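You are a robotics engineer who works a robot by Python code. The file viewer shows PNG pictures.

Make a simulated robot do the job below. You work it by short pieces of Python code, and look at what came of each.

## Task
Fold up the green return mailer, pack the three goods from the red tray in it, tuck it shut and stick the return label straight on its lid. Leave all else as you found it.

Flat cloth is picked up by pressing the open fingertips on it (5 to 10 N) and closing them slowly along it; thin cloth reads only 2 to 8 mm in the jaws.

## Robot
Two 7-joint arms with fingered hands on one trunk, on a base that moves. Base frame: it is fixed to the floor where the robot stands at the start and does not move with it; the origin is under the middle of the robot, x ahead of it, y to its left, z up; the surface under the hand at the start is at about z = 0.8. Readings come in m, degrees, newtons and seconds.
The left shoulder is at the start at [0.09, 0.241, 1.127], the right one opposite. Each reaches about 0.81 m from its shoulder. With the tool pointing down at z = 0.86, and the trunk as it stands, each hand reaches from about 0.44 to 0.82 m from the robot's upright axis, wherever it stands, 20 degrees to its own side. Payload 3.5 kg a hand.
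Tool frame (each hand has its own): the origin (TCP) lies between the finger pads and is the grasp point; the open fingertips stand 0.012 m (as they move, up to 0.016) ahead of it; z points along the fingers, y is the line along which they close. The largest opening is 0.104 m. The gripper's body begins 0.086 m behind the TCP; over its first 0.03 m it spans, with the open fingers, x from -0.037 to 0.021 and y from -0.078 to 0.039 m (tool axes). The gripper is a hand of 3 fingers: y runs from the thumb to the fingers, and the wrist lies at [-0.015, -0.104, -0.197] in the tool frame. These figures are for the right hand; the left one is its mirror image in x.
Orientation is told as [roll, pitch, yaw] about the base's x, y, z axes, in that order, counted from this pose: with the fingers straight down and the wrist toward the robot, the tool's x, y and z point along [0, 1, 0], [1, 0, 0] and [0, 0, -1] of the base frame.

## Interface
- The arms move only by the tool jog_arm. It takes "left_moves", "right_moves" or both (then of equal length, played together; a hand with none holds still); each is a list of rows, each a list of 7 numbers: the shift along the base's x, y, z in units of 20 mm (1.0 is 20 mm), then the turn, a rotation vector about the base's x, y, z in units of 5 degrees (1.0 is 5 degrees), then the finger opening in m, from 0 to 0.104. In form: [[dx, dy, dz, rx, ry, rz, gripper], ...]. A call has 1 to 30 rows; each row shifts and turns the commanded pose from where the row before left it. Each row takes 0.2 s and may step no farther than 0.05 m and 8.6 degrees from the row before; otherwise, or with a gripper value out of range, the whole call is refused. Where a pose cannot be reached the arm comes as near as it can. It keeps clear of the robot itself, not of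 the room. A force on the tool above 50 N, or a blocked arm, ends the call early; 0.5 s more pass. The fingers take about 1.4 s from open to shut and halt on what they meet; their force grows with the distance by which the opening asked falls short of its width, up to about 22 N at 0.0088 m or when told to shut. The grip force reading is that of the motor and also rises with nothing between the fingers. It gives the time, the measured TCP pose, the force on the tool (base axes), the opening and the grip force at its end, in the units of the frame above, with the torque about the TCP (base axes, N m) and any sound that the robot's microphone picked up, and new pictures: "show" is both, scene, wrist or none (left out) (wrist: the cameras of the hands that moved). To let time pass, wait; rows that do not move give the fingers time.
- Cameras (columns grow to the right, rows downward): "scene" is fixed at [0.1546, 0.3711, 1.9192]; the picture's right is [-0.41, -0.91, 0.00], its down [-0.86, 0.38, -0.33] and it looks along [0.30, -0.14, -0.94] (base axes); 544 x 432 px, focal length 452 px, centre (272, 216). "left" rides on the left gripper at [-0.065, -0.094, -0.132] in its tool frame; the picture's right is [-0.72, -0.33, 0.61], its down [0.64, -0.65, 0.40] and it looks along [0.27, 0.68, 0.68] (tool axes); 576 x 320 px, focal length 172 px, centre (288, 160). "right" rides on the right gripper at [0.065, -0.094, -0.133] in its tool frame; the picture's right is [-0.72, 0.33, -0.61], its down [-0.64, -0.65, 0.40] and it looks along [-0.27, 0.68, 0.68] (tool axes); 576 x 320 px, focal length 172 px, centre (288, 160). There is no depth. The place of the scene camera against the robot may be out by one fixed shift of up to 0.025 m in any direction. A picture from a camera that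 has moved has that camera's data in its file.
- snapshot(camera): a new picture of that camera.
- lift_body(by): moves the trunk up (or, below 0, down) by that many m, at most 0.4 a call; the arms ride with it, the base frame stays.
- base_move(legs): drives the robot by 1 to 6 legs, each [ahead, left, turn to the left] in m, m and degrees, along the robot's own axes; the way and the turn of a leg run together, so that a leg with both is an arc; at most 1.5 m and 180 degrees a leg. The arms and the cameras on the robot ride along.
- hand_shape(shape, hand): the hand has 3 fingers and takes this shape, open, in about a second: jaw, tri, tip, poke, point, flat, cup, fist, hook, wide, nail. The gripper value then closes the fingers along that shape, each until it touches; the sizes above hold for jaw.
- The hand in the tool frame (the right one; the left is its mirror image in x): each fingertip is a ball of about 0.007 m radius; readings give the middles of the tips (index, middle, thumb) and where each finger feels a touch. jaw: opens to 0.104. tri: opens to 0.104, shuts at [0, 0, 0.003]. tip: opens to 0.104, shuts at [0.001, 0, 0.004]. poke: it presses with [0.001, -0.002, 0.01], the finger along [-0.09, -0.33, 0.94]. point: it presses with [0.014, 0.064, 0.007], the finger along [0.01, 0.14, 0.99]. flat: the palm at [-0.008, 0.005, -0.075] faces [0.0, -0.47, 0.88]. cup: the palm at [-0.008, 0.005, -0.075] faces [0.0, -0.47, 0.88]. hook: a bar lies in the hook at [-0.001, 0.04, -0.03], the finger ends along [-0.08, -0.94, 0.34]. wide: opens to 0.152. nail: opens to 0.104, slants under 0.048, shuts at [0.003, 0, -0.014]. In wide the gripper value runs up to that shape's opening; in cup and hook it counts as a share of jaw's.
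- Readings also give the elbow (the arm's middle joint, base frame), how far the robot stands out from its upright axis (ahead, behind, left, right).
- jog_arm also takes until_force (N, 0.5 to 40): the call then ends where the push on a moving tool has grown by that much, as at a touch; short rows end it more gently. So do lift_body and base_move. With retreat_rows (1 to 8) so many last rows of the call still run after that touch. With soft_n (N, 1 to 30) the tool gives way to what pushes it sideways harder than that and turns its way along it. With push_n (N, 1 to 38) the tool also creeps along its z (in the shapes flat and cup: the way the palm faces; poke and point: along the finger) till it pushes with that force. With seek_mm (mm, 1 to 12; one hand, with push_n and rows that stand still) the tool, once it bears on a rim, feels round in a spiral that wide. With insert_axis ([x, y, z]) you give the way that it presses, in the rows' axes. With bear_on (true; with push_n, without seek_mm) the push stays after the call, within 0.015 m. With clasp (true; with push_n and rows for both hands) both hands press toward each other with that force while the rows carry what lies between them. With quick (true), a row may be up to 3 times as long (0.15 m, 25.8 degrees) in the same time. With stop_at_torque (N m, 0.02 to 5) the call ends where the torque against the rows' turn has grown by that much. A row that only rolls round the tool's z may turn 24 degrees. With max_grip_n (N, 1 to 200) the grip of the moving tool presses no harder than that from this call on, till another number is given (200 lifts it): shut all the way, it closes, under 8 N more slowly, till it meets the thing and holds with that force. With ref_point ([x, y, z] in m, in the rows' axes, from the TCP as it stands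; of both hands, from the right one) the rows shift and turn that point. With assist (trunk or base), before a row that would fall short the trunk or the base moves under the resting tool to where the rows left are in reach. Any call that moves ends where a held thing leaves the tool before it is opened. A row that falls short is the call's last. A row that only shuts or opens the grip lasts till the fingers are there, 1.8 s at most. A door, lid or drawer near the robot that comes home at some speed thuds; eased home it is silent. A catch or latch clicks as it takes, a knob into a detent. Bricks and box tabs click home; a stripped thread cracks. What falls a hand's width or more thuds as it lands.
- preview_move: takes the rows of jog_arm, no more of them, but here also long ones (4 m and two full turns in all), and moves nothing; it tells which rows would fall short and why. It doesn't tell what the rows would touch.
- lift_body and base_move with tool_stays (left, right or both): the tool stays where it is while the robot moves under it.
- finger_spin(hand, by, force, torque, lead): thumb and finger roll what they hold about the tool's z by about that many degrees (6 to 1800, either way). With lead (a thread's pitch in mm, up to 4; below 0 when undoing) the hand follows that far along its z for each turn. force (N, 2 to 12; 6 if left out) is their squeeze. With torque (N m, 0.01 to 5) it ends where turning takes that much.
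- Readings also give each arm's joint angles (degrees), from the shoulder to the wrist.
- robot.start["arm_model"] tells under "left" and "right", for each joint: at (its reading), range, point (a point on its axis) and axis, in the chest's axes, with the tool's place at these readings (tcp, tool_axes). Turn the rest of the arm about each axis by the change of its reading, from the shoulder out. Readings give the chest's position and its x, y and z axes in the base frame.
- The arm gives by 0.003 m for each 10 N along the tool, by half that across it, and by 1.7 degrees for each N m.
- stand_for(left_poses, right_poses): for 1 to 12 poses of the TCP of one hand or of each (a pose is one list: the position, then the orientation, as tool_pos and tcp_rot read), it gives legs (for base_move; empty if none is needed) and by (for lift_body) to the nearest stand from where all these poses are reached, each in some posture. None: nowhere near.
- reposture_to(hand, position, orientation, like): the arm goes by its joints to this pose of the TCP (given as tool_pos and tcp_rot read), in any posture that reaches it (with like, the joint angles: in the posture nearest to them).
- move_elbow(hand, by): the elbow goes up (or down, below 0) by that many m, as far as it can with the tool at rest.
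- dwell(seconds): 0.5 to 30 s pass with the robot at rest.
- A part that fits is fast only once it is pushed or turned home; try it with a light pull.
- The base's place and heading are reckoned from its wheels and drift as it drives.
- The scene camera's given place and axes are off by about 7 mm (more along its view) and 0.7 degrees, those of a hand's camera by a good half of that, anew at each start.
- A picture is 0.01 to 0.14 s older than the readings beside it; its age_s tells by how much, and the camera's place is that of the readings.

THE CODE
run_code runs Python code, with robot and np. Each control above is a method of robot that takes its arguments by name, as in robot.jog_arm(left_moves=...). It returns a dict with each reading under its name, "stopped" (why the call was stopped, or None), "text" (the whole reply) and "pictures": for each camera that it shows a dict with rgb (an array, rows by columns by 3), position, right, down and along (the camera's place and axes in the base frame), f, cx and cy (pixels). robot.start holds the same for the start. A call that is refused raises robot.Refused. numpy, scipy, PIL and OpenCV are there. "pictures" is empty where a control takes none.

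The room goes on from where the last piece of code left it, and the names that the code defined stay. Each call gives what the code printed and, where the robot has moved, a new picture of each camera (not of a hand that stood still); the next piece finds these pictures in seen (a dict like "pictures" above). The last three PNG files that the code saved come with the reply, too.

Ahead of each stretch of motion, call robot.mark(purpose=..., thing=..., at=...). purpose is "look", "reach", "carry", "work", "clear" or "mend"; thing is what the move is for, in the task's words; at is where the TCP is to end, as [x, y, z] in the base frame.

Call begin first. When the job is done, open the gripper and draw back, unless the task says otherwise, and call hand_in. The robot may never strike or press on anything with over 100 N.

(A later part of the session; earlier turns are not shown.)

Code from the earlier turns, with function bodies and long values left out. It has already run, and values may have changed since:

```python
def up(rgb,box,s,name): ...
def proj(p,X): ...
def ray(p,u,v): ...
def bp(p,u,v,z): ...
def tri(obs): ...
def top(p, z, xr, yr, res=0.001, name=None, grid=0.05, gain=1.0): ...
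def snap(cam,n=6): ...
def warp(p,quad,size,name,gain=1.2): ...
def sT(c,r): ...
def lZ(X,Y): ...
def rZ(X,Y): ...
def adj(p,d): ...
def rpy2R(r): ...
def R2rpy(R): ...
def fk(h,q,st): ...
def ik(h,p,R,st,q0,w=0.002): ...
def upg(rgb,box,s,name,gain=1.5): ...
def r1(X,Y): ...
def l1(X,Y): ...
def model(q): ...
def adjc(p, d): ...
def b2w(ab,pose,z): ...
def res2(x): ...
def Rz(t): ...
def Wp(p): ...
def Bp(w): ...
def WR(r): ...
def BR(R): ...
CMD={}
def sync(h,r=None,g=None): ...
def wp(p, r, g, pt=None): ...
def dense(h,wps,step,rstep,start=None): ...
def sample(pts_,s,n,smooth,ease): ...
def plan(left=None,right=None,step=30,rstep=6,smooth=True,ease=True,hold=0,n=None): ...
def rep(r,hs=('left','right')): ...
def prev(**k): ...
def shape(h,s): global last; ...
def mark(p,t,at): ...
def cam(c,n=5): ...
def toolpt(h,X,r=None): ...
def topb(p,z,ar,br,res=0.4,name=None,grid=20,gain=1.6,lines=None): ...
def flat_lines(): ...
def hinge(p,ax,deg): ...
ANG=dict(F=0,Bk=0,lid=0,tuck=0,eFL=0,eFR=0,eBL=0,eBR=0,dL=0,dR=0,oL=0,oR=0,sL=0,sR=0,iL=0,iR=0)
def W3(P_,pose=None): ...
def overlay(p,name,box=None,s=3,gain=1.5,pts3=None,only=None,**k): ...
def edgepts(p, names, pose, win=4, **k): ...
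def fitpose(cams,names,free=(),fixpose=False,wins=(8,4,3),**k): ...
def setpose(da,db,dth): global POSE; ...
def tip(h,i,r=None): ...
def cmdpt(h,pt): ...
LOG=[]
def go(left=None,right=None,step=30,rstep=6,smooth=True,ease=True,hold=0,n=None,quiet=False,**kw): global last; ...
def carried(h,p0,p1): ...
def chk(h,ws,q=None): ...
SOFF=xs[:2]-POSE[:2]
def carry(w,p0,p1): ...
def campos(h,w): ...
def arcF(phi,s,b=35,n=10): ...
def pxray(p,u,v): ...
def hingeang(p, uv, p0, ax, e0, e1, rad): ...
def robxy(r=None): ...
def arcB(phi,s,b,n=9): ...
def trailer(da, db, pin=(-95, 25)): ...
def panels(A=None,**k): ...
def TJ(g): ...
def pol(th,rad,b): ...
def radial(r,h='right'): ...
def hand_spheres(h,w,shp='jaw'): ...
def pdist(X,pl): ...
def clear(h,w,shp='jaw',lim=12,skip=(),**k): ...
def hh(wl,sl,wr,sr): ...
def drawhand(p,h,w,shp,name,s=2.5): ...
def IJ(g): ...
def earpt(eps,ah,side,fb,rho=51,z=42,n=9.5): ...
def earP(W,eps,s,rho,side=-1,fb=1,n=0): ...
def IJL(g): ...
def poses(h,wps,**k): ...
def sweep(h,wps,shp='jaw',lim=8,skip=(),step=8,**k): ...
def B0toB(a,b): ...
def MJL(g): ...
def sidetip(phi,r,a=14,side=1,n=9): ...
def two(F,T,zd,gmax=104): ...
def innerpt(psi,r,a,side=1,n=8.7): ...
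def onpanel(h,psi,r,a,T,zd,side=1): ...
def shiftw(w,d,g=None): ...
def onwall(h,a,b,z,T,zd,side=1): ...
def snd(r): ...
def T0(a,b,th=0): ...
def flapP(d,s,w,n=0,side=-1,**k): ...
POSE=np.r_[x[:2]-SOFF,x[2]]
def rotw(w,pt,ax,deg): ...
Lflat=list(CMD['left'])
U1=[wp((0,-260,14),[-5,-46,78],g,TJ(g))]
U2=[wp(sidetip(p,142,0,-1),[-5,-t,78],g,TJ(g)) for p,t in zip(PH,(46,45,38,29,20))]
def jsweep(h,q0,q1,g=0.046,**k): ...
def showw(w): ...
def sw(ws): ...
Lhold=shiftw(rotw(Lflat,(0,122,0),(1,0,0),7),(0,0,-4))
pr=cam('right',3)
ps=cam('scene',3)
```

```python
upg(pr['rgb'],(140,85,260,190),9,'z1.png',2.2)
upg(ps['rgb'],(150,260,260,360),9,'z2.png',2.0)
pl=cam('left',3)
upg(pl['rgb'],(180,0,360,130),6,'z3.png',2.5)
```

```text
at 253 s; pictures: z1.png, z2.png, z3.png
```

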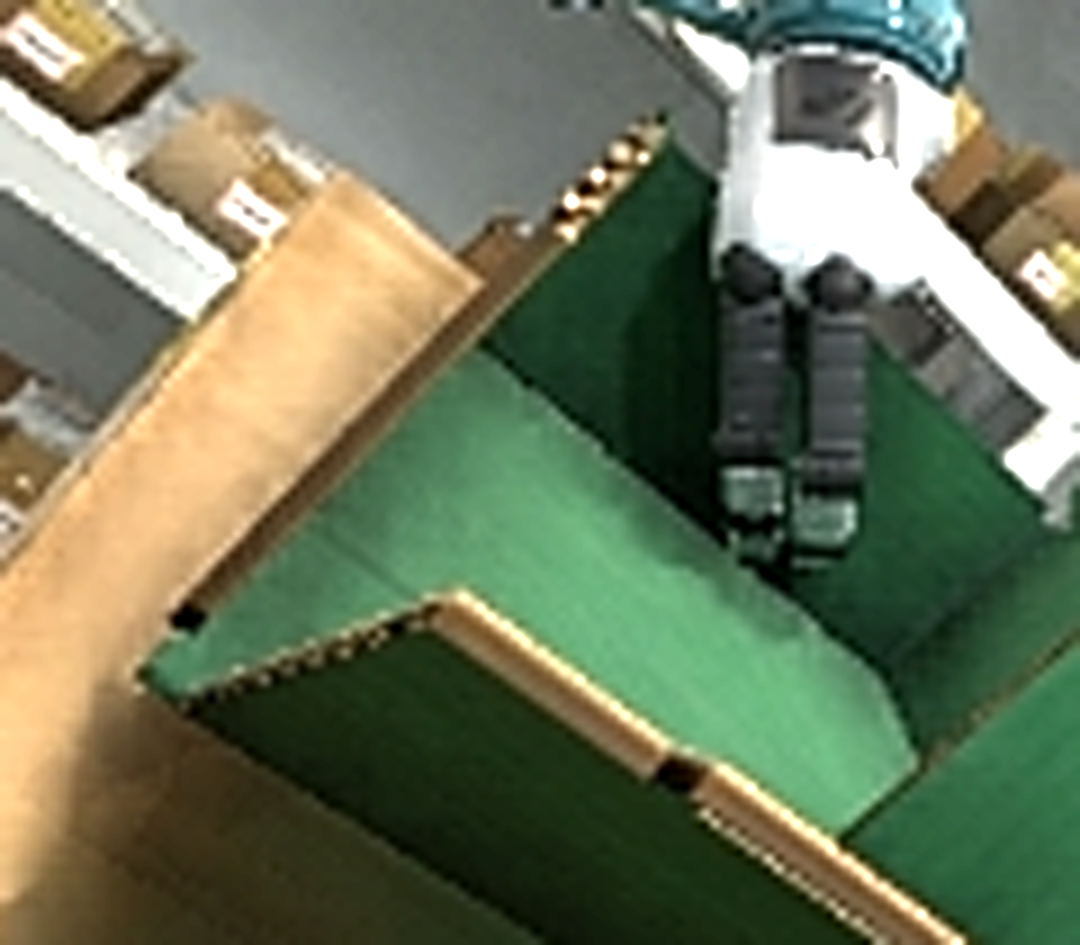

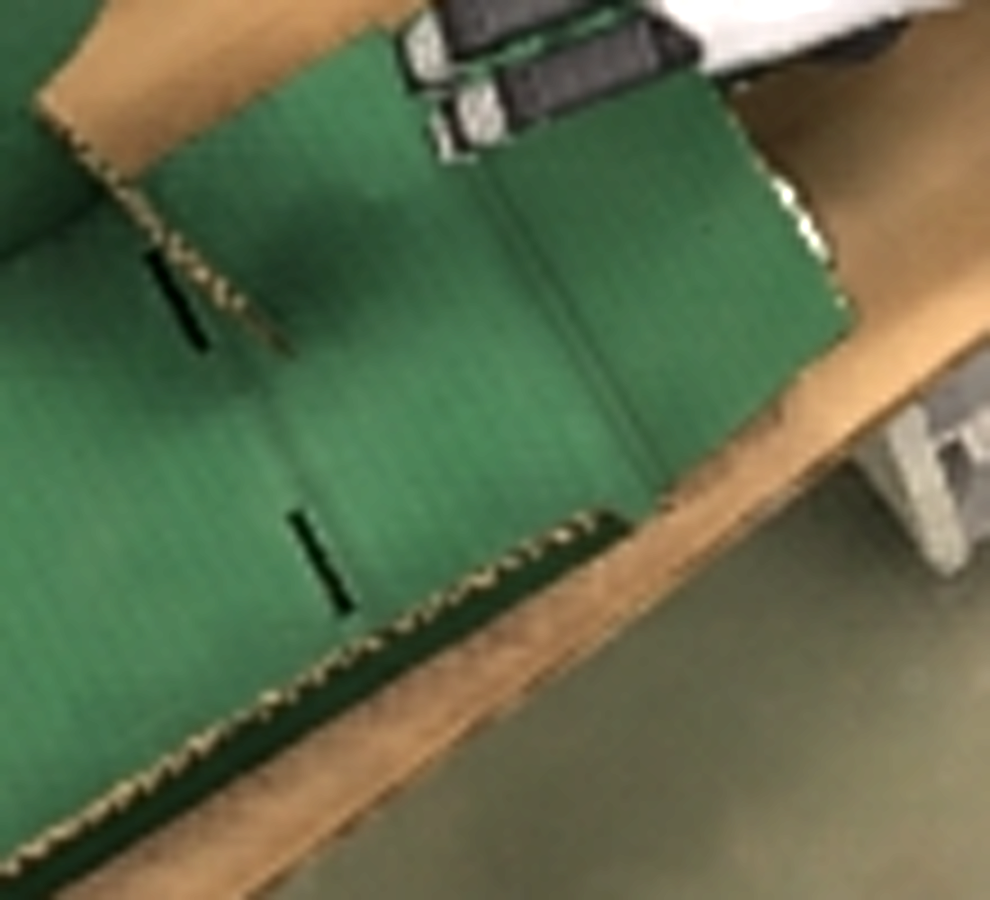

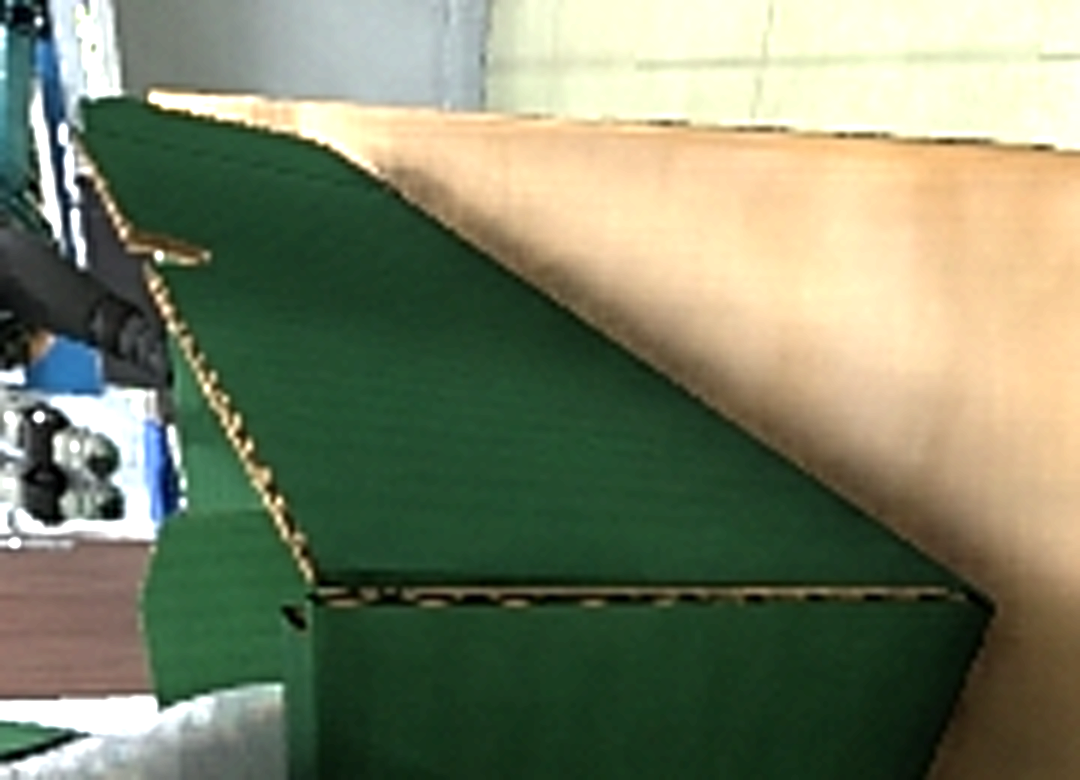

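```python
for i,r in enumerate(LOG):
    if r['clock']<60: continue
    s='%d t%.1f'%(i,r['clock'])
    for h in ('left','right'):
        p=Bp(r[h+'_tool_pos']);R=rpy2R(r[h+'_tcp_rot'])
        tips=[np.round(p+Rz(-POSE[2])@R@np.array(t)*1000).astype(int).tolist() for t in r[h+'_fingertips']]
        s+=' |%s I%s T%s r%s F%s'%(h[0],tips[0],tips[2],np.round(BR(R)).astype(int).tolist(),np.round(Rz(-POSE[2])@np.array(r[h+'_contact_force'])).astype(int).tolist())
    print(s.replace(', ',','))
```

```text
] r[20,-12,-40] F[8,-1,21] |r I[-51,-129,61] T[-48,-142,65] r[-58,-2,100] F[-1,1,2]
45 t127.1 |l I[-51,30,10] T[-58,39,12] r[20,-12,-40] F[6,-1,20] |r I[89,-108,151] T[94,-120,154] r[-37,-2,100] F[0,1,-4]
46 t131.1 |l I[-56,32,9] T[-62,41,12] r[20,-12,-40] F[0,3,21] |r I[139,-161,48] T[84,-185,43] r[24,-5,20] F[8,-5,7]
47 t133.0 |l I[-56,32,9] T[-62,41,11] r[20,-12,-40] F[2,2,18] |r I[143,-185,57] T[95,-209,53] r[24,-4,20] F[0,1,0]
48 t134.4 |l I[-56,32,9] T[-62,41,11] r[20,-12,-40] F[2,2,18] |r I[152,-157,31] T[97,-183,40] r[22,9,20] F[0,0,-1]
49 t137.3 |l I[-56,32,9] T[-62,41,11] r[20,-12,-40] F[1,1,18] |r I[37,-92,46] T[-10,-123,21] r[20,-23,28] F[-1,-1,0]
50 t140.0 |l I[-56,32,9] T[-62,41,11] r[20,-12,-40] F[2,2,18] |r I[4,-124,48] T[15,-187,37] r[-22,-12,96] F[1,0,0]
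51 t140.7 |l I[-56,32,9] T[-62,41,11] r[20,-12,-40] F[2,1,18] |r I[-8,-125,48] T[3,-188,36] r[-22,-12,96] F[0,0,0]
52 t142.7 |l I[-56,32,9] T[-62,41,11] r[20,-12,-40] F[1,2,18] |r I[42,-123,45] T[58,-161,39] r[-20,-12,105] F[0,-1,0]
53 t144.4 |l I[-56,32,9] T[-62,41,11] r[20,-12,-40] F[2,1,18] |r I[46,-138,42] T[54,-149,42] r[-20,-12,105] F[0,1,0]
54 t146.7 |l I[-56,32,9] T[-62,41,11] r[20,-12,-40] F[2,2,17] |r I[28,-84,18] T[25,-98,21] r[-19,-3,61] F[2,0,2]
55 t147.6 |l I[-56,32,9] T[-62,41,11] r[20,-12,-40] F[3,2,19] |r I[27,-84,14] T[25,-97,16] r[-19,-3,61] F[-1,-2,8]
56 t148.6 |l I[-55,32,11] T[-62,41,11] r[20,-12,-40] F[5,1,18] |r I[27,-83,10] T[26,-95,11] r[-19,-4,61] F[-7,-2,20]
57 t150.8 |l I[-80,110,112] T[-89,117,111] r[-8,-11,-24] F[0,-1,0] |r I[28,-83,10] T[26,-95,11] r[-19,-4,61] F[-7,-2,21]
58 t153.6 |l I[-101,116,45] T[-149,147,32] r[-12,-12,-27] F[0,-1,0] |r I[28,-83,10] T[26,-95,11] r[-19,-4,61] F[-8,-3,21]
59 t155.9 |l I[-50,25,54] T[-75,78,42] r[0,-12,-59] F[1,1,0] |r I[28,-83,10] T[26,-95,11] r[-19,-4,61] F[-6,-2,21]
60 t159.1 |l I[51,176,38] T[9,184,32] r[-34,-4,-2] F[0,-1,0] |r I[29,-85,12] T[27,-97,13] r[-19,-4,61] F[-6,-1,20]
61 t161.2 |l I[0,96,40] T[-42,102,35] r[-22,-5,1] F[-2,3,-1] |r I[32,-88,12] T[33,-102,14] r[-20,-4,61] F[0,-5,22]
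62 t162.5 |l I[-7,125,39] T[-47,131,34] r[-26,-5,1] F[0,0,0] |r I[32,-88,12] T[32,-102,14] r[-20,-4,61] F[0,-5,23]
63 t165.4 |l I[-5,56,48] T[-21,119,43] r[-3,-5,-70] F[0,0,0] |r I[32,-87,12] T[32,-102,14] r[-20,-4,61] F[0,-5,23]
64 t166.7 |l I[-18,87,48] T[-35,150,42] r[-3,-5,-70] F[-1,-1,0] |r I[32,-87,12] T[32,-102,14] r[-20,-4,61] F[0,-6,23]
65 t169.9 |l I[-50,281,-10] T[-84,346,-102] r[0,-52,-58] F[-1,0,0] |r I[32,-87,12] T[32,-102,14] r[-20,-4,61] F[1,-5,22]
66 t171.0 |l I[-48,258,-11] T[-82,319,-103] r[-1,-53,-56] F[-4,16,1] |r I[33,-88,12] T[33,-102,14] r[-20,-3,61] F[1,-8,24]
67 t172.4 |l I[-56,248,-30] T[-87,309,-124] r[0,-54,-58] F[-1,0,0] |r I[33,-88,12] T[33,-102,13] r[-20,-4,61] F[1,-6,23]
68 t174.9 |l I[-40,189,104] T[-64,258,13] r[0,-52,-66] F[-1,1,-2] |r I[33,-88,12] T[33,-102,13] r[-20,-4,61] F[-1,-6,23]
69 t177.9 |l I[-29,137,131] T[-48,208,41] r[0,-52,-70] F[0,1,-1] |r I[33,-88,12] T[33,-102,13] r[-19,-4,61] F[0,-5,23]
70 t182.3 |l I[-44,46,113] T[-152,58,62] r[7,-26,-3] F[-1,0,4] |r I[33,-87,12] T[33,-102,13] r[-19,-4,61] F[0,-5,24]
71 t183.9 |l I[-41,46,110] T[-122,62,53] r[8,-36,-7] F[-3,0,2] |r I[33,-87,12] T[33,-102,13] r[-19,-4,61] F[-1,-5,24]
72 t185.1 |l I[-42,44,102] T[-118,60,51] r[8,-34,-8] F[-1,1,3] |r I[33,-87,12] T[33,-102,13] r[-19,-4,61] F[-1,-6,24]
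73 t186.4 |l I[-39,40,79] T[-116,58,52] r[6,-20,-9] F[-3,1,3] |r I[33,-87,12] T[33,-102,13] r[-19,-4,61] F[1,-5,24]
74 t188.6 |l I[-51,56,36] T[-113,60,43] r[7,5,1] F[-2,-2,2] |r I[33,-86,12] T[33,-101,13] r[-20,-4,61] F[1,-5,24]
75 t189.8 |l I[-46,70,29] T[-116,69,41] r[9,8,5] F[1,-7,3] |r I[32,-86,12] T[33,-101,13] r[-20,-4,61] F[0,-3,25]
76 t191.0 |l I[-46,74,28] T[-116,74,40] r[9,7,5] F[2,-10,4] |r I[31,-83,13] T[32,-100,13] r[-19,-4,61] F[0,1,24]
77 t194.6 |l I[-34,89,26] T[-34,128,30] r[3,0,-81] F[0,-1,-1] |r I[32,-83,13] T[32,-99,13] r[-19,-4,61] F[0,0,23]
78 t196.2 |l I[-34,99,28] T[-33,118,30] r[3,1,-81] F[-2,7,4] |r I[32,-83,13] T[32,-99,13] r[-20,-4,61] F[1,-1,23]
79 t197.3 |l I[-34,99,27] T[-32,119,30] r[3,0,-81] F[-1,3,14] |r I[32,-84,11] T[32,-100,13] r[-19,-4,61] F[1,0,23]
80 t198.7 |l I[-28,99,25] T[-31,119,29] r[28,0,-81] F[-1,0,1] |r I[31,-84,12] T[31,-98,13] r[-19,-4,61] F[1,0,24]
81 t200.0 |l I[-25,100,15] T[-24,121,21] r[28,0,-81] F[-2,2,5] |r I[31,-84,12] T[31,-98,13] r[-19,-4,61] F[2,0,23]
82 t200.7 |l I[-26,98,17] T[-25,123,22] r[29,0,-81] F[0,-1,-1] |r I[31,-84,12] T[31,-98,13] r[-19,-4,61] F[0,0,23]
83 t201.9 |l I[-7,98,26] T[-9,126,31] r[38,0,-81] F[-1,-1,0] |r I[31,-84,12] T[31,-98,13] r[-19,-4,61] F[1,0,23]
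84 t202.6 |l I[-8,97,25] T[-8,126,29] r[38,0,-81] F[0,-1,0] |r I[31,-84,12] T[31,-98,13] r[-19,-4,61] F[1,1,23]
85 t204.2 |l I[-9,102,18] T[-7,124,24] r[37,0,-81] F[-1,3,18] |r I[31,-84,12] T[31,-98,13] r[-19,-4,61] F[2,0,23]
86 t205.4 |l I[-10,99,20] T[-6,122,23] r[37,-5,-80] F[0,-6,22] |r I[31,-85,13] T[31,-99,13] r[-19,-4,61] F[2,1,22]
87 t206.4 |l I[-9,101,18] T[-7,122,21] r[37,-1,-81] F[-1,-1,10] |r I[31,-85,13] T[31,-98,13] r[-19,-4,61] F[1,0,22]
88 t208.2 |l I[-9,101,18] T[-5,122,22] r[37,-1,-81] F[-2,0,10] |r I[40,-70,13] T[21,-115,14] r[-19,-3,61] F[-1,-1,2]
89 t211.8 |l I[-9,100,18] T[-5,121,23] r[37,-1,-81] F[-3,0,10] |r I[-59,-44,56] T[-104,-63,52] r[-2,-6,14] F[-1,0,0]
90 t212.7 |l I[-9,100,18] T[-5,121,23] r[37,-1,-81] F[-2,0,11] |r I[-67,-48,55] T[-100,-60,54] r[-2,-4,12] F[0,0,0]
91 t214.2 |l I[-11,103,16] T[-7,122,22] r[37,-1,-81] F[1,2,24] |r I[-83,-53,54] T[-95,-60,54] r[-2,-4,12] F[-3,0,0]
92 t215.3 |l I[-11,102,15] T[-7,123,21] r[36,-1,-81] F[0,2,23] |r I[-78,-51,57] T[-90,-59,54] r[-2,-4,11] F[-6,-2,1]
93 t216.0 |l I[-10,104,19] T[-7,125,23] r[37,0,-81] F[2,3,0] |r I[-74,-51,56] T[-86,-58,54] r[-2,-4,11] F[-3,-2,1]
94 t218.4 |l I[-8,88,31] T[-12,139,34] r[36,-1,-81] F[0,-1,0] |r I[-73,-48,55] T[-84,-57,55] r[-2,-4,11] F[-1,2,-1]
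95 t219.5 |l I[-8,99,25] T[-14,138,29] r[38,-1,-78] F[0,-2,0] |r I[-73,-48,54] T[-85,-56,55] r[-2,-4,11] F[1,2,0]
96 t221.5 |l I[-11,106,15] T[-11,133,19] r[37,-1,-78] F[0,-2,4] |r I[-73,-49,55] T[-84,-56,54] r[-2,-4,11] F[0,2,0]
97 t222.6 |l I[-11,109,17] T[-12,138,21] r[37,-1,-77] F[1,-1,5] |r I[-63,-48,55] T[-75,-56,54] r[-2,-4,12] F[-2,0,0]
98 t224.1 |l I[-11,114,16] T[-12,134,21] r[37,0,-77] F[1,1,5] |r I[-63,-49,56] T[-75,-56,55] r[-2,-4,12] F[-3,1,0]
99 t225.6 |l I[-11,115,15] T[-12,134,19] r[37,-1,-77] F[0,3,30] |r I[-64,-48,56] T[-76,-55,55] r[-2,-4,12] F[-1,1,2]
100 t226.5 |l I[-11,113,15] T[-11,135,19] r[36,-1,-77] F[0,2,28] |r I[-64,-47,56] T[-76,-55,55] r[-2,-4,12] F[-2,1,0]
101 t228.1 |l I[-11,114,15] T[-11,135,17] r[36,0,-77] F[1,1,27] |r I[-58,-44,56] T[-69,-55,55] r[-2,-4,16] F[-7,-2,2]
102 t229.2 |l I[-12,115,14] T[-12,136,17] r[37,0,-77] F[2,-1,4] |r I[-58,-46,58] T[-70,-55,58] r[-2,-4,16] F[-1,-1,1]
103 t230.9 |l I[9,114,14] T[15,133,18] r[37,0,-89] F[-1,-3,6] |r I[-70,-35,55] T[-84,-41,55] r[-2,-4,4] F[-2,1,2]
104 t232.0 |l I[10,111,14] T[15,132,18] r[37,-1,-90] F[-2,1,11] |r I[-56,-34,55] T[-99,-42,52] r[-2,-4,3] F[0,0,1]
105 t234.5 |l I[10,108,13] T[16,128,16] r[37,-1,-90] F[0,2,18] |r I[50,-127,164] T[38,-131,153] r[0,-52,-13] F[-1,0,0]
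106 t236.9 |l I[10,108,12] T[16,128,16] r[37,-1,-90] F[0,2,19] |r I[101,-159,160] T[89,-166,144] r[0,-52,1] F[-1,0,-1]
107 t238.4 |l I[10,108,12] T[16,128,16] r[37,-1,-90] F[0,1,18] |r I[121,-153,154] T[111,-163,138] r[0,-52,14] F[-1,0,1]
108 t241.2 |l I[10,109,14] T[16,129,16] r[37,-5,-90] F[1,2,17] |r I[43,-246,152] T[19,-279,112] r[-4,-48,44] F[0,0,-1]
109 t248.6 |l I[8,109,15] T[14,129,18] r[37,-8,-90] F[-1,2,14] |r I[6,-252,65] T[2,-303,16] r[-5,-46,78] F[0,-1,0]
110 t249.7 |l I[8,109,15] T[14,129,18] r[37,-8,-90] F[0,1,15] |r I[6,-212,64] T[1,-263,15] r[-5,-46,78] F[-1,0,0]
111 t251.1 |l I[10,109,13] T[15,129,18] r[38,-2,-90] F[-1,4,15] |r I[5,-207,90] T[0,-258,41] r[-5,-46,78] F[0,0,-2]
112 t252.5 |l I[12,110,12] T[17,129,18] r[39,5,-91] F[-3,4,24] |r I[5,-207,91] T[-1,-258,40] r[-5,-46,78] F[0,-1,-3]
at 253 s; pictures: none, as the robot has not moved
```

```python
x=fitpose([ps],['lid','tuck','dL','dR','Bk','iR','oR'],free=('Bk','rollR'),wins=(6,4,3),oR=3,sR=17,iR=17)
P_old=POSE.copy()
POSE=np.r_[x[:2]-SOFF,x[2]]
print(POSE,P_old,SOFF)
overlay(pr,'ovr.png',box=(120,40,400,280),s=4,gain=1.5,oR=3,sR=17,iR=17,rollR=x[4],Bk=x[3])
overlay(ps,'ov.png',box=(120,220,280,370),s=6,gain=1.5,oR=3,sR=17,iR=17,rollR=x[4],Bk=x[3])
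POSE_new=POSE.copy();POSE=P_old
```

```text
n [96] rms 0.66 shift [-6.9 -5. ] turn -1.74 {'Bk': np.float64(83.6), 'rollR': np.float64(2.6)}
[0.39349822 0.62892214 0.14445445] [0.39899561 0.63372622 0.17474602] [-0.00046614 -0.00129263]
at 253 s; pictures: ovr.png, ov.png
```

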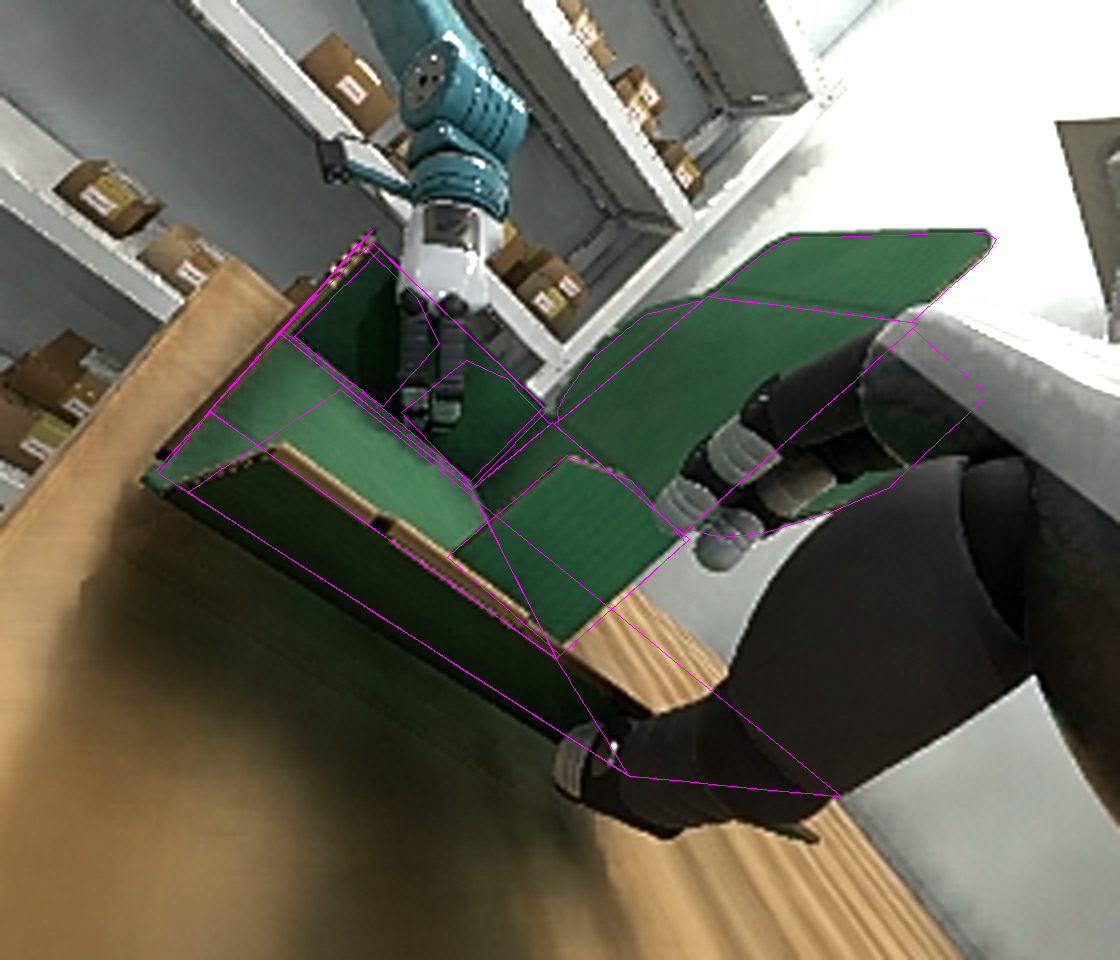

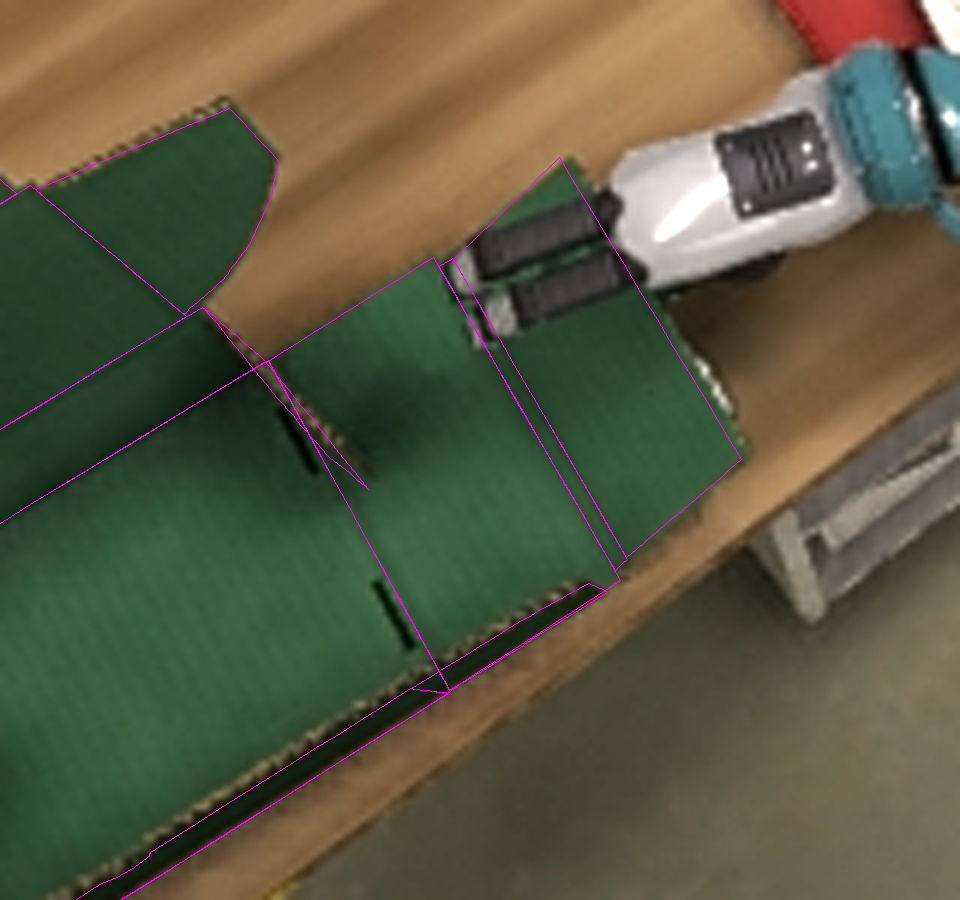

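```python
POSE=POSE_new.copy();ANG.update(Bk=84,oR=0,sR=15,iR=15,eBR=77)
sw([CMD['right']])
def earw(eps,rot,g=10,rho=52,z=44,n=9.5):
    ah=78+ (z-1.5)/np.tan(np.radians(ANG['F']))
    return wp(earpt(eps,ah,-1,-1,rho,z,n),rot,g,IJ(g))
E=[(0,[8,-14,30]),(30,[8,-14,36]),(60,[6,-14,44]),(90,[4,-14,52]),(115,[2,-14,57]),(135,[0,-14,60])]
for g in (0,20,40):
  for e,ro in E:
    w=earw(e,ro,g)
    print(g,e,np.round(Bp(w[0])),clear('right',w,eFR=e),hh(CMD['left'],'jaw',w,'jaw'))
chk('right',[earw(e,ro) for e,ro in E])
```

```text
[  18. -229.   69.] [ -5. -46.  80.] 56 thumb [  14. -251.   42.] index [  17. -201.   92.]
0 0 [ -93. -180.   45.] {'eFR': (-8, 32)} 235
0 30 [ -65. -178.   45.] {'eFR': (-10, 30)} 229
0 60 [ -41. -162.   45.] {'eFR': (-7, 20)} 210
0 90 [ -28. -138.   45.] {'eFR': (-6, 20), 'eBR': (11, 29)} 183
0 115 [ -28. -115.   45.] {'eFR': (-3, 20)} 158
0 135 [-36. -98.  46.] {'eFR': (-2, 21)} 141
20 0 [-102. -184.   42.] {'eFR': (-8, 32)} 237
20 30 [ -73. -183.   42.] {'eFR': (-9, 30)} 231
20 60 [ -48. -169.   43.] {'eFR': (-6, 20)} 211
20 90 [ -34. -145.   43.] {'eFR': (-5, 20), 'eBR': (12, 29)} 184
20 115 [ -34. -123.   43.] {'eFR': (-3, 20)} 160
20 135 [ -40. -106.   43.] {'eFR': (-1, 21)} 143
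40 0 [-110. -189.   40.] {'eFR': (-8, 32)} 240
40 30 [ -81. -189.   40.] {'eFR': (-7, 30)} 234
40 60 [ -55. -176.   40.] {'eFR': (-4, 20)} 214
40 90 [ -40. -153.   40.] {'eFR': (-3, 20)} 188
40 115 [ -39. -131.   41.] {'eFR': (-2, 20)} 164
40 135 [ -45. -115.   41.] {'eFR': (-1, 21)} 147
right [ -98. -182.   44.] [  8. -14.  30.] q [  6.  35. -11. 143.  33. -71.  17.] err 0.0 elbow [-389. -460.   78.] wrist [-205. -293.  206.]
right [ -69. -180.   44.] [  8. -14.  36.] q [ 13.  37. -12. 135.  43. -68.  10.] err 0.0 elbow [-357. -464.   85.] wrist [-164. -302.  206.]
right [ -45. -166.   44.] [  6. -14.  44.] q [ 21.  36. -16. 128.  49. -68.   2.] err 0.0 elbow [-323. -455.   89.] wrist [-127. -294.  207.]
right [ -31. -141.   44.] [  4. -14.  52.] q [ 28.  34. -21. 122.  53. -69.  -6.] err 0.0 elbow [-294. -439.   90.] wrist [-100. -276.  209.]
right [ -31. -119.   44.] [  2. -14.  57.] q [ 31.  31. -25. 120.  53. -70.  -9.] err 0.0 elbow [-281. -425.   89.] wrist [ -94. -256.  210.]
right [ -38. -102.   44.] [  0. -14.  60.] q [ 32.  30. -27. 121.  51. -70. -10.] err 0.0 elbow [-276. -417.   87.] wrist [-100. -239.  210.]
at 253 s; pictures: none, as the robot has not moved
```

```python
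E=[(0,[6,-28,36]),(30,[6,-27,42]),(60,[3,-25,50]),(90,[-2,-22,58]),(115,[-6,-20,64]),(136,[-8,-18,68])]
g=24
for e,ro in E:
    w=earw(e,ro,g,z=48)
    print(g,e,np.round(Bp(w[0])),clear('right',w,eFR=e,sR=15,iR=15),hh(CMD['left'],'jaw',w,'jaw'))
EW=[earw(e,ro,g,z=48) for e,ro in E]
chk('right',EW)
c=CMD['right']
A0=[shiftw(c,(0,0,30)),shiftw(c,(-12,-4,62)),wp((-70,-205,125),[0,-38,58],36,IJ(36)),wp((-104,-176,95),[6,-30,38],g,IJ(g)),shiftw(EW[0],(-12,0,2))]
sw(A0);chk('right',A0)
print(sweep('right',A0,skip=('iR',)))
```

```text
24 0 [-101. -186.   41.] {'eFR': (-8, 32)} 242
24 30 [ -72. -185.   42.] {'eFR': (-5, 31)} 235
24 60 [ -48. -171.   43.] {'eFR': (-2, 21)} 216
24 90 [ -34. -147.   44.] {'eFR': (-3, 21)} 187
24 115 [ -33. -125.   45.] {'eFR': (-4, 21)} 162
24 136 [ -40. -108.   46.] {'eFR': (-4, 21)} 144
right [-101. -186.   41.] [  6. -28.  36.] q [-10.  29.  -0. 142.  43. -50.  -7.] err 0.0 elbow [-463. -445.   73.] wrist [-229. -323.  164.]
right [ -72. -185.   42.] [  6. -27.  42.] q [ -1.  34.  -2. 134.  53. -51. -11.] err 0.0 elbow [-415. -461.   77.] wrist [-183. -333.  168.]
right [ -48. -171.   43.] [  3. -25.  50.] q [ 10.  35.  -8. 128.  58. -56. -16.] err 0.0 elbow [-367. -458.   79.] wrist [-142. -323.  176.]
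right [ -34. -147.   44.] [ -2. -22.  58.] q [ 20.  34. -15. 124.  56. -61. -19.] err 0.0 elbow [-329. -445.   80.] wrist [-117. -296.  188.]
right [ -33. -125.   45.] [ -6. -20.  64.] q [ 24.  32. -20. 123.  54. -63. -22.] err 0.0 elbow [-309. -432.   80.] wrist [-111. -271.  195.]
right [ -40. -108.   46.] [ -8. -18.  68.] q [ 27.  30. -24. 123.  52. -66. -22.] err 0.0 elbow [-297. -422.   79.] wrist [-112. -252.  202.]
[  18. -229.   99.] [ -5. -46.  80.] 56 thumb [  14. -251.   72.] index [  17. -201.  122.]
[   6. -233.  131.] [ -5. -46.  80.] 56 thumb [   2. -255.  104.] index [   5. -205.  154.]
[ -77. -227.  112.] [  0. -38.  58.] 36 thumb [ -86. -243.   94.] index [ -70. -205.  125.]
[-115. -192.   88.] [  6. -30.  38.] 24 thumb [-127. -201.   75.] index [-104. -176.   95.]
[-113. -186.   43.] [  6. -28.  36.] 24 thumb [-126. -195.   32.] index [-102. -170.   50.]
right [  18. -229.   99.] [ -5. -46.  80.] q [ 29.  45. -11.  91. 124. -63. -78.] err 0.0 elbow [-296. -490.  130.] wrist [ -23. -440.  162.]
right [   6. -233.  131.] [ -5. -46.  80.] q [ 28.  49.  -9.  97. 125. -62. -73.] err 0.0 elbow [-303. -505.  142.] wrist [ -35. -444.  194.]
right [ -77. -227.  112.] [  0. -38.  58.] q [ -6.  48.  12. 131.  95. -44. -41.] err 0.0 elbow [-417. -521.  132.] wrist [-172. -408.  203.]
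right [-115. -192.   88.] [  6. -30.  38.] q [-12.  64.  -4. 144.  39. -25.  23.] err 10.9 elbow [-408. -563.  196.] wrist [-226. -351.  194.]
right [-113. -186.   43.] [  6. -28.  36.] q [-10.  51. -11. 144.  26. -36.  22.] err 0.0 elbow [-431. -527.  139.] wrist [-241. -323.  166.]
{'eFR': (0, 31, [-113.0, -186.0, 49.0])}
at 253 s; pictures: none, as the robot has not moved
```

```python
def mind(h,w,name,shp='jaw',**k):
    X,R_=hand_spheres(h,w,shp);d=pdist(X,panels(**k)[name])-R_-1.5;i=np.argmin(d);return d[i],i
def earw2(e,ro,g=24,z=48,rho=52):
    n=22.
    for _ in range(6):
        w=earw(e,ro,g,rho=rho,z=z,n=n);d,i=mind('right',w,'eFR',eFR=e);n-=d*0.9
    return w
E=[(0,[0,-26,58]),(30,[0,-25,60]),(60,[0,-24,62]),(90,[-2,-22,64]),(115,[-4,-20,66]),(138,[-6,-18,68])]
EW=[earw2(e,ro) for e,ro in E]
for (e,ro),w in zip(E,EW): print(e,clear('right',w,eFR=e))
sw(EW);chk('right',EW)
A0=[shiftw(c,(0,0,30)),shiftw(c,(-12,-4,62)),wp((-72,-200,125),[-2,-36,66],36,IJ(36)),shiftw(EW[0],(-12,0,45)),shiftw(EW[0],(-10,0,2))]
sw(A0);chk('right',A0)
print(sweep('right',A0,skip=('iR',)))
prev(right=A0)
```

```text
0 {'eFR': (0, 30)}
30 {'eFR': (0, 30)}
60 {'eFR': (0, 21)}
90 {'eFR': (0, 21)}
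115 {'eFR': (0, 21)}
138 {'eFR': (0, 21)}
[-111. -189.   43.] [  0. -26.  58.] 24 thumb [-120. -203.   31.] index [-106. -170.   48.]
[ -76. -192.   43.] [ -0. -25.  60.] 24 thumb [ -84. -207.   32.] index [ -71. -173.   48.]
[ -45. -174.   43.] [ -0. -24.  62.] 24 thumb [ -53. -189.   33.] index [ -41. -154.   48.]
[ -32. -150.   44.] [ -2. -22.  64.] 24 thumb [ -39. -166.   34.] index [ -28. -130.   48.]
[ -31. -128.   45.] [ -4. -20.  66.] 24 thumb [ -38. -144.   36.] index [ -28. -107.   48.]
[ -39. -108.   46.] [ -6. -18.  68.] 24 thumb [ -45. -125.   37.] index [-36. -88.  48.]
right [-111. -189.   43.] [  0. -26.  58.] q [ -5.  45.  -2. 136.  68. -48. -25.] err 0.0 elbow [-419. -505.  114.] wrist [-194. -350.  174.]
right [ -76. -192.   43.] [ -0. -25.  60.] q [  6.  45.  -6. 128.  73. -51. -29.] err 0.0 elbow [-381. -500.  111.] wrist [-152. -354.  178.]
right [ -45. -174.   43.] [ -0. -24.  62.] q [ 17.  41. -12. 122.  72. -55. -29.] err 0.0 elbow [-341. -480.  101.] wrist [-114. -336.  181.]
right [ -32. -150.   44.] [ -2. -22.  64.] q [ 23.  38. -17. 120.  66. -59. -26.] err 0.0 elbow [-315. -460.   95.] wrist [ -99. -308.  188.]
right [ -31. -128.   45.] [ -4. -20.  66.] q [ 27.  35. -22. 120.  61. -62. -24.] err 0.0 elbow [-299. -443.   90.] wrist [ -97. -280.  195.]
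right [ -39. -108.   46.] [ -6. -18.  68.] q [ 29.  32. -25. 122.  55. -65. -21.] err 0.0 elbow [-290. -430.   87.] wrist [-104. -255.  202.]
[  18. -229.   99.] [ -5. -46.  80.] 56 thumb [  14. -251.   72.] index [  17. -201.  122.]
[   6. -233.  131.] [ -5. -46.  80.] 56 thumb [   2. -255.  104.] index [   5. -205.  154.]
[ -76. -223.  113.] [ -2. -36.  66.] 36 thumb [ -83. -241.   96.] index [ -72. -200.  125.]
[-123. -189.   88.] [  0. -26.  58.] 24 thumb [-132. -203.   76.] index [-118. -170.   93.]
[-121. -189.   45.] [  0. -26.  58.] 24 thumb [-130. -203.   33.] index [-116. -170.   50.]
right [  18. -229.   99.] [ -5. -46.  80.] q [ 29.  45. -11.  91. 124. -63. -78.] err 0.0 elbow [-296. -490.  130.] wrist [ -23. -440.  162.]
right [   6. -233.  131.] [ -5. -46.  80.] q [ 28.  49.  -9.  97. 125. -62. -73.] err 0.0 elbow [-303. -505.  142.] wrist [ -35. -444.  194.]
right [ -76. -223.  113.] [ -2. -36.  66.] q [ -2.  61.   4. 128. 107. -38. -50.] err 0.0 elbow [-388. -553.  179.] wrist [-150. -410.  212.]
right [-123. -189.   88.] [  0. -26.  58.] q [ -4.  51.   2. 143.  68. -49. -15.] err 0.0 elbow [-407. -526.  137.] wrist [-206. -350.  219.]
right [-121. -189.   45.] [  0. -26.  58.] q [ -7.  48.  -2. 138.  67. -44. -23.] err 0.0 elbow [-422. -518.  128.] wrist [-204. -350.  176.]
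{}
9 rows: every row is in reach
right fingertips at the last pose, as now bent (base frame): [[0.309, 0.456, 0.856], [0.324, 0.449, 0.856], [0.288, 0.394, 0.826]]
at 253 s; pictures: scene
```

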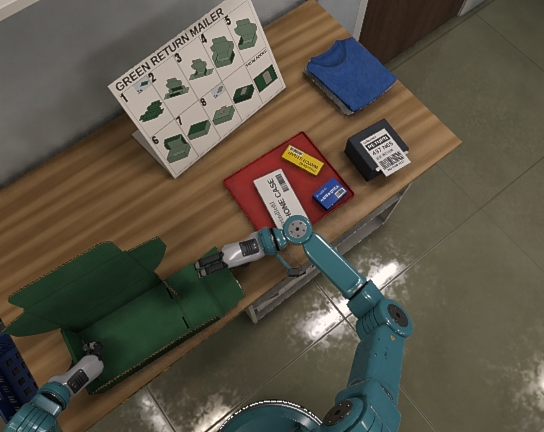

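```python
mark('reach','green return mailer: front right ear',A0[-1])
r=go(right=A0,step=25)
ps=cam('scene',3);pr=cam('right',3)
x=fitpose([ps],['lid','tuck','dL','dR','Bk','oR'],free=('Bk',),wins=(6,4,3))
overlay(ps,'ov.png',box=(0,200,300,432),s=3,gain=1.5)
overlay(pr,'ovr.png',s=2,gain=1.6)
```

```text
t 255.4 stopped: None
  left tcp [ 17.  118.7  17.5] rot [ 38.5   5.4 -88.5] F [-1.3  0.3 21.1] T [-0.14  0.25  0.02] w 0.0089 gf 14.6 cmd-err [ -0.2  -0.8 -11.6]
     tips [[14.8, 113.7, 11.5], [26.5, 112.1, 21.9], [19.1, 132.4, 17.3]] elbow [-259.  412.  268.] q [87.4, 48.3, -99.1, 108.8, 56.8, -29.4, -33.8]
  right tcp [-122.8 -191.4   43.5] rot [  0.2 -25.9  57.9] F [ 0.2 -0.1  0.7] T [ 0.01 -0.    0.04] w 0.0249 gf 0.0 cmd-err [1.9 2.1 1.1]
     tips [[-118.0, -172.2, 48.6], [-103.8, -181.8, 48.2], [-132.6, -205.5, 32.2]] elbow [-384. -564.  198.] q [-3.5, 66.7, -13.8, 138.3, 61.2, -26.3, -8.7]
  > left_touch: [[-0.0075, 0.0038, 0.0067], [0.011, 0.0011, 0.0018], [0.0012, -0.0072, 0.0024]]
  > right joints allow a turn about the tool's z of: [10.0, -230.0]
n [76] rms 0.24 shift [1.8 1.9] turn -0.05 {'Bk': np.float64(84.1)}
at 255 s; pictures: scene, right, ov.png, ovr.png
```

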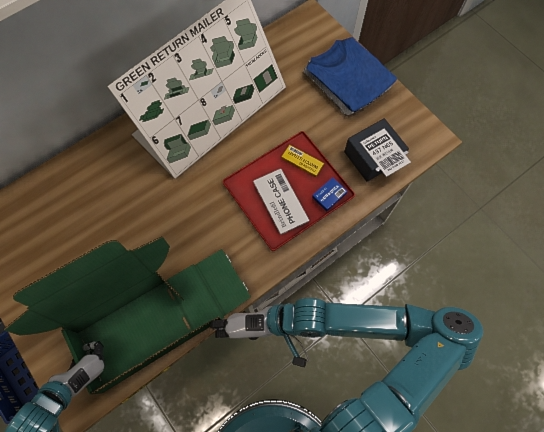

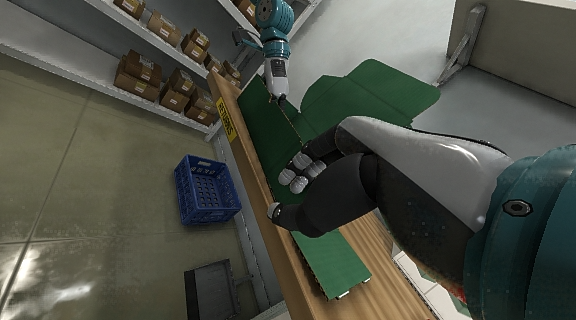

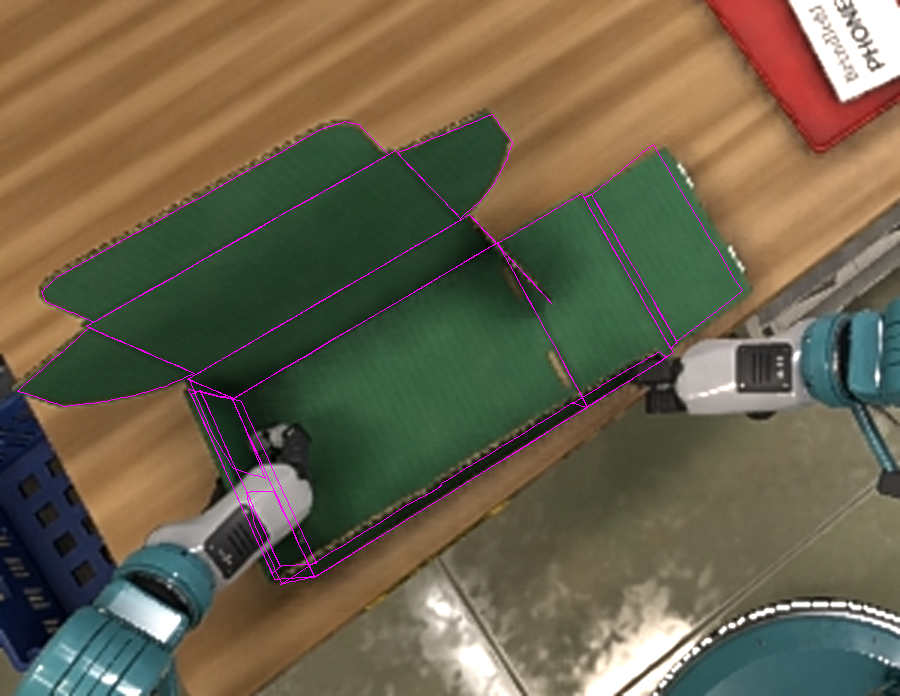

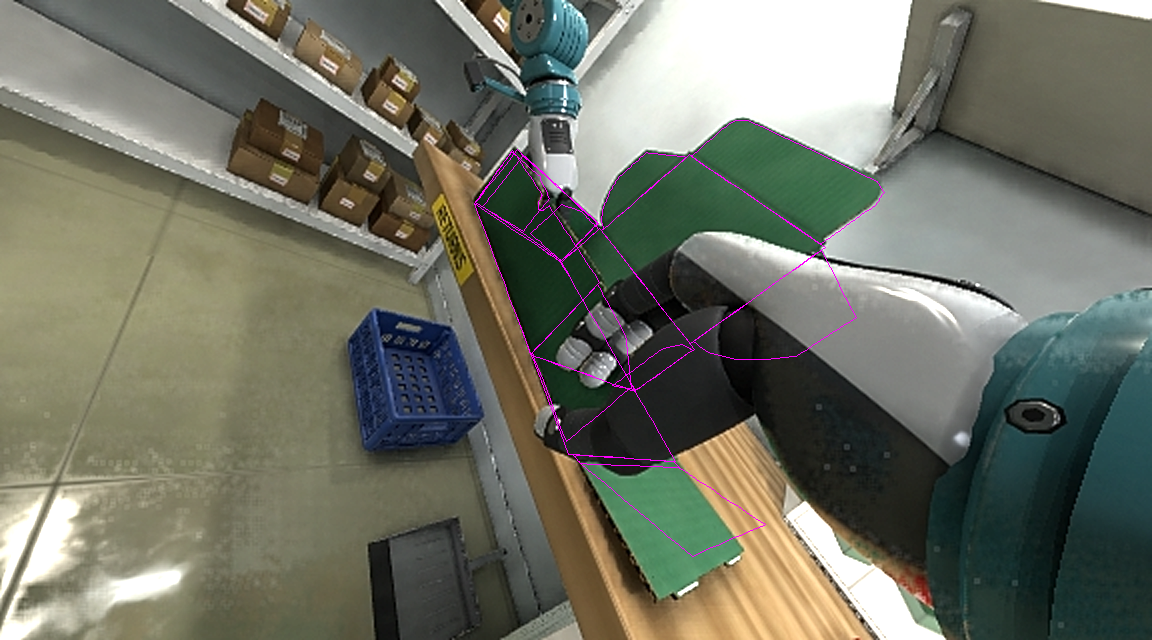

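```python
P0=POSE.copy();POSE=np.r_[x[:2]-SOFF,x[2]]
for (u,v) in [(657/2,599/2),(742/2,556/2)]:
    o,d=pxray(pr,u,v)
    for aa in (-73,73):
        t=(aa-o[0])/d[0];print(aa,np.round(o+t*d,1))
overlay(pr,'ovr.png',box=(240,160,420,310),s=6,gain=1.6,sR=5,iR=5)
print(np.round(Bp(Wp(np.array([0,0,0.])))), B0toB if False else '')
```

```text
-73 [ -73.  -279.5   14.6]
73 [  73.  -281.3  -73.3]
-73 [ -73.  -279.8   60.6]
73 [  73.  -281.9   10.6]
[0. 0. 0.]
at 255 s; pictures: ovr.png
```

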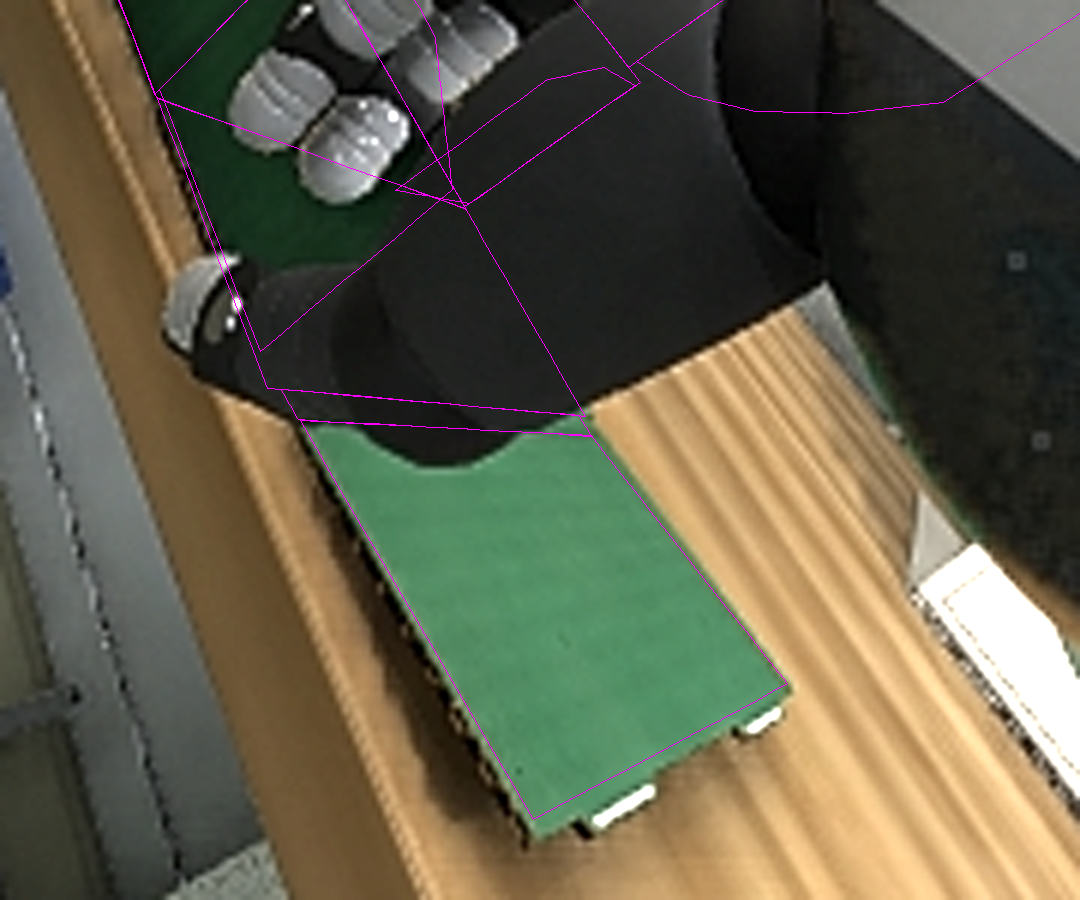

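```python
ANG.update(sR=4.5,iR=4.5)
EW=[earw2(e,ro) for e,ro in E]
mark('work','green return mailer: front right ear',EW[-1])
r=go(right=EW,step=18,hold=2)
ps=cam('scene',3);pr=cam('right',3)
overlay(ps,'ov.png',box=(120,220,280,390),s=6,gain=1.7,eFR=135)
overlay(pr,'ovr.png',s=2,gain=1.6,eFR=135)
```

```text
t 257.7 stopped: None
  left tcp [ 14.5 115.5  17.5] rot [ 38.5   5.4 -88.4] F [-2.9  1.3 22.2] T [-0.13  0.25  0.02] w 0.0089 gf 15.0 cmd-err [ -0.3  -0.8 -11.6]
     tips [[12.4, 110.5, 11.5], [24.0, 108.9, 21.9], [16.6, 129.3, 17.3]] elbow [-262.  409.  268.] q [87.4, 48.3, -99.1, 108.8, 56.8, -29.4, -33.8]
  right tcp [ -38.3 -108.3   49.2] rot [ -5.9 -17.8  67.9] F [0.4 0.  0.1] T [-0.01  0.03 -0.04] w 0.0238 gf 0.0 cmd-err [-0.3  0.1 -3.3]
     tips [[-36.2, -88.0, 51.0], [-20.9, -95.5, 52.4], [-45.8, -125.3, 40.4]] elbow [-264. -469.  127.] q [38.0, 42.1, -38.3, 121.9, 56.9, -54.7, -11.7]
  > left_mean force: [-2.54, 1.0, 21.67]
  > left_touch: [[-0.0072, 0.0041, 0.0056], [0.011, 0.0013, 0.002], [0.001, -0.0084, 0.0022]]
  > right_mean force: [0.26, -0.8, -0.08]
  > right_touch: [[0.0139, 0.031, -0.0156], -, -]
  > right joints allow a turn about the tool's z of: [110.0, -200.0]
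at 258 s; pictures: scene, right, ov.png, ovr.png
```

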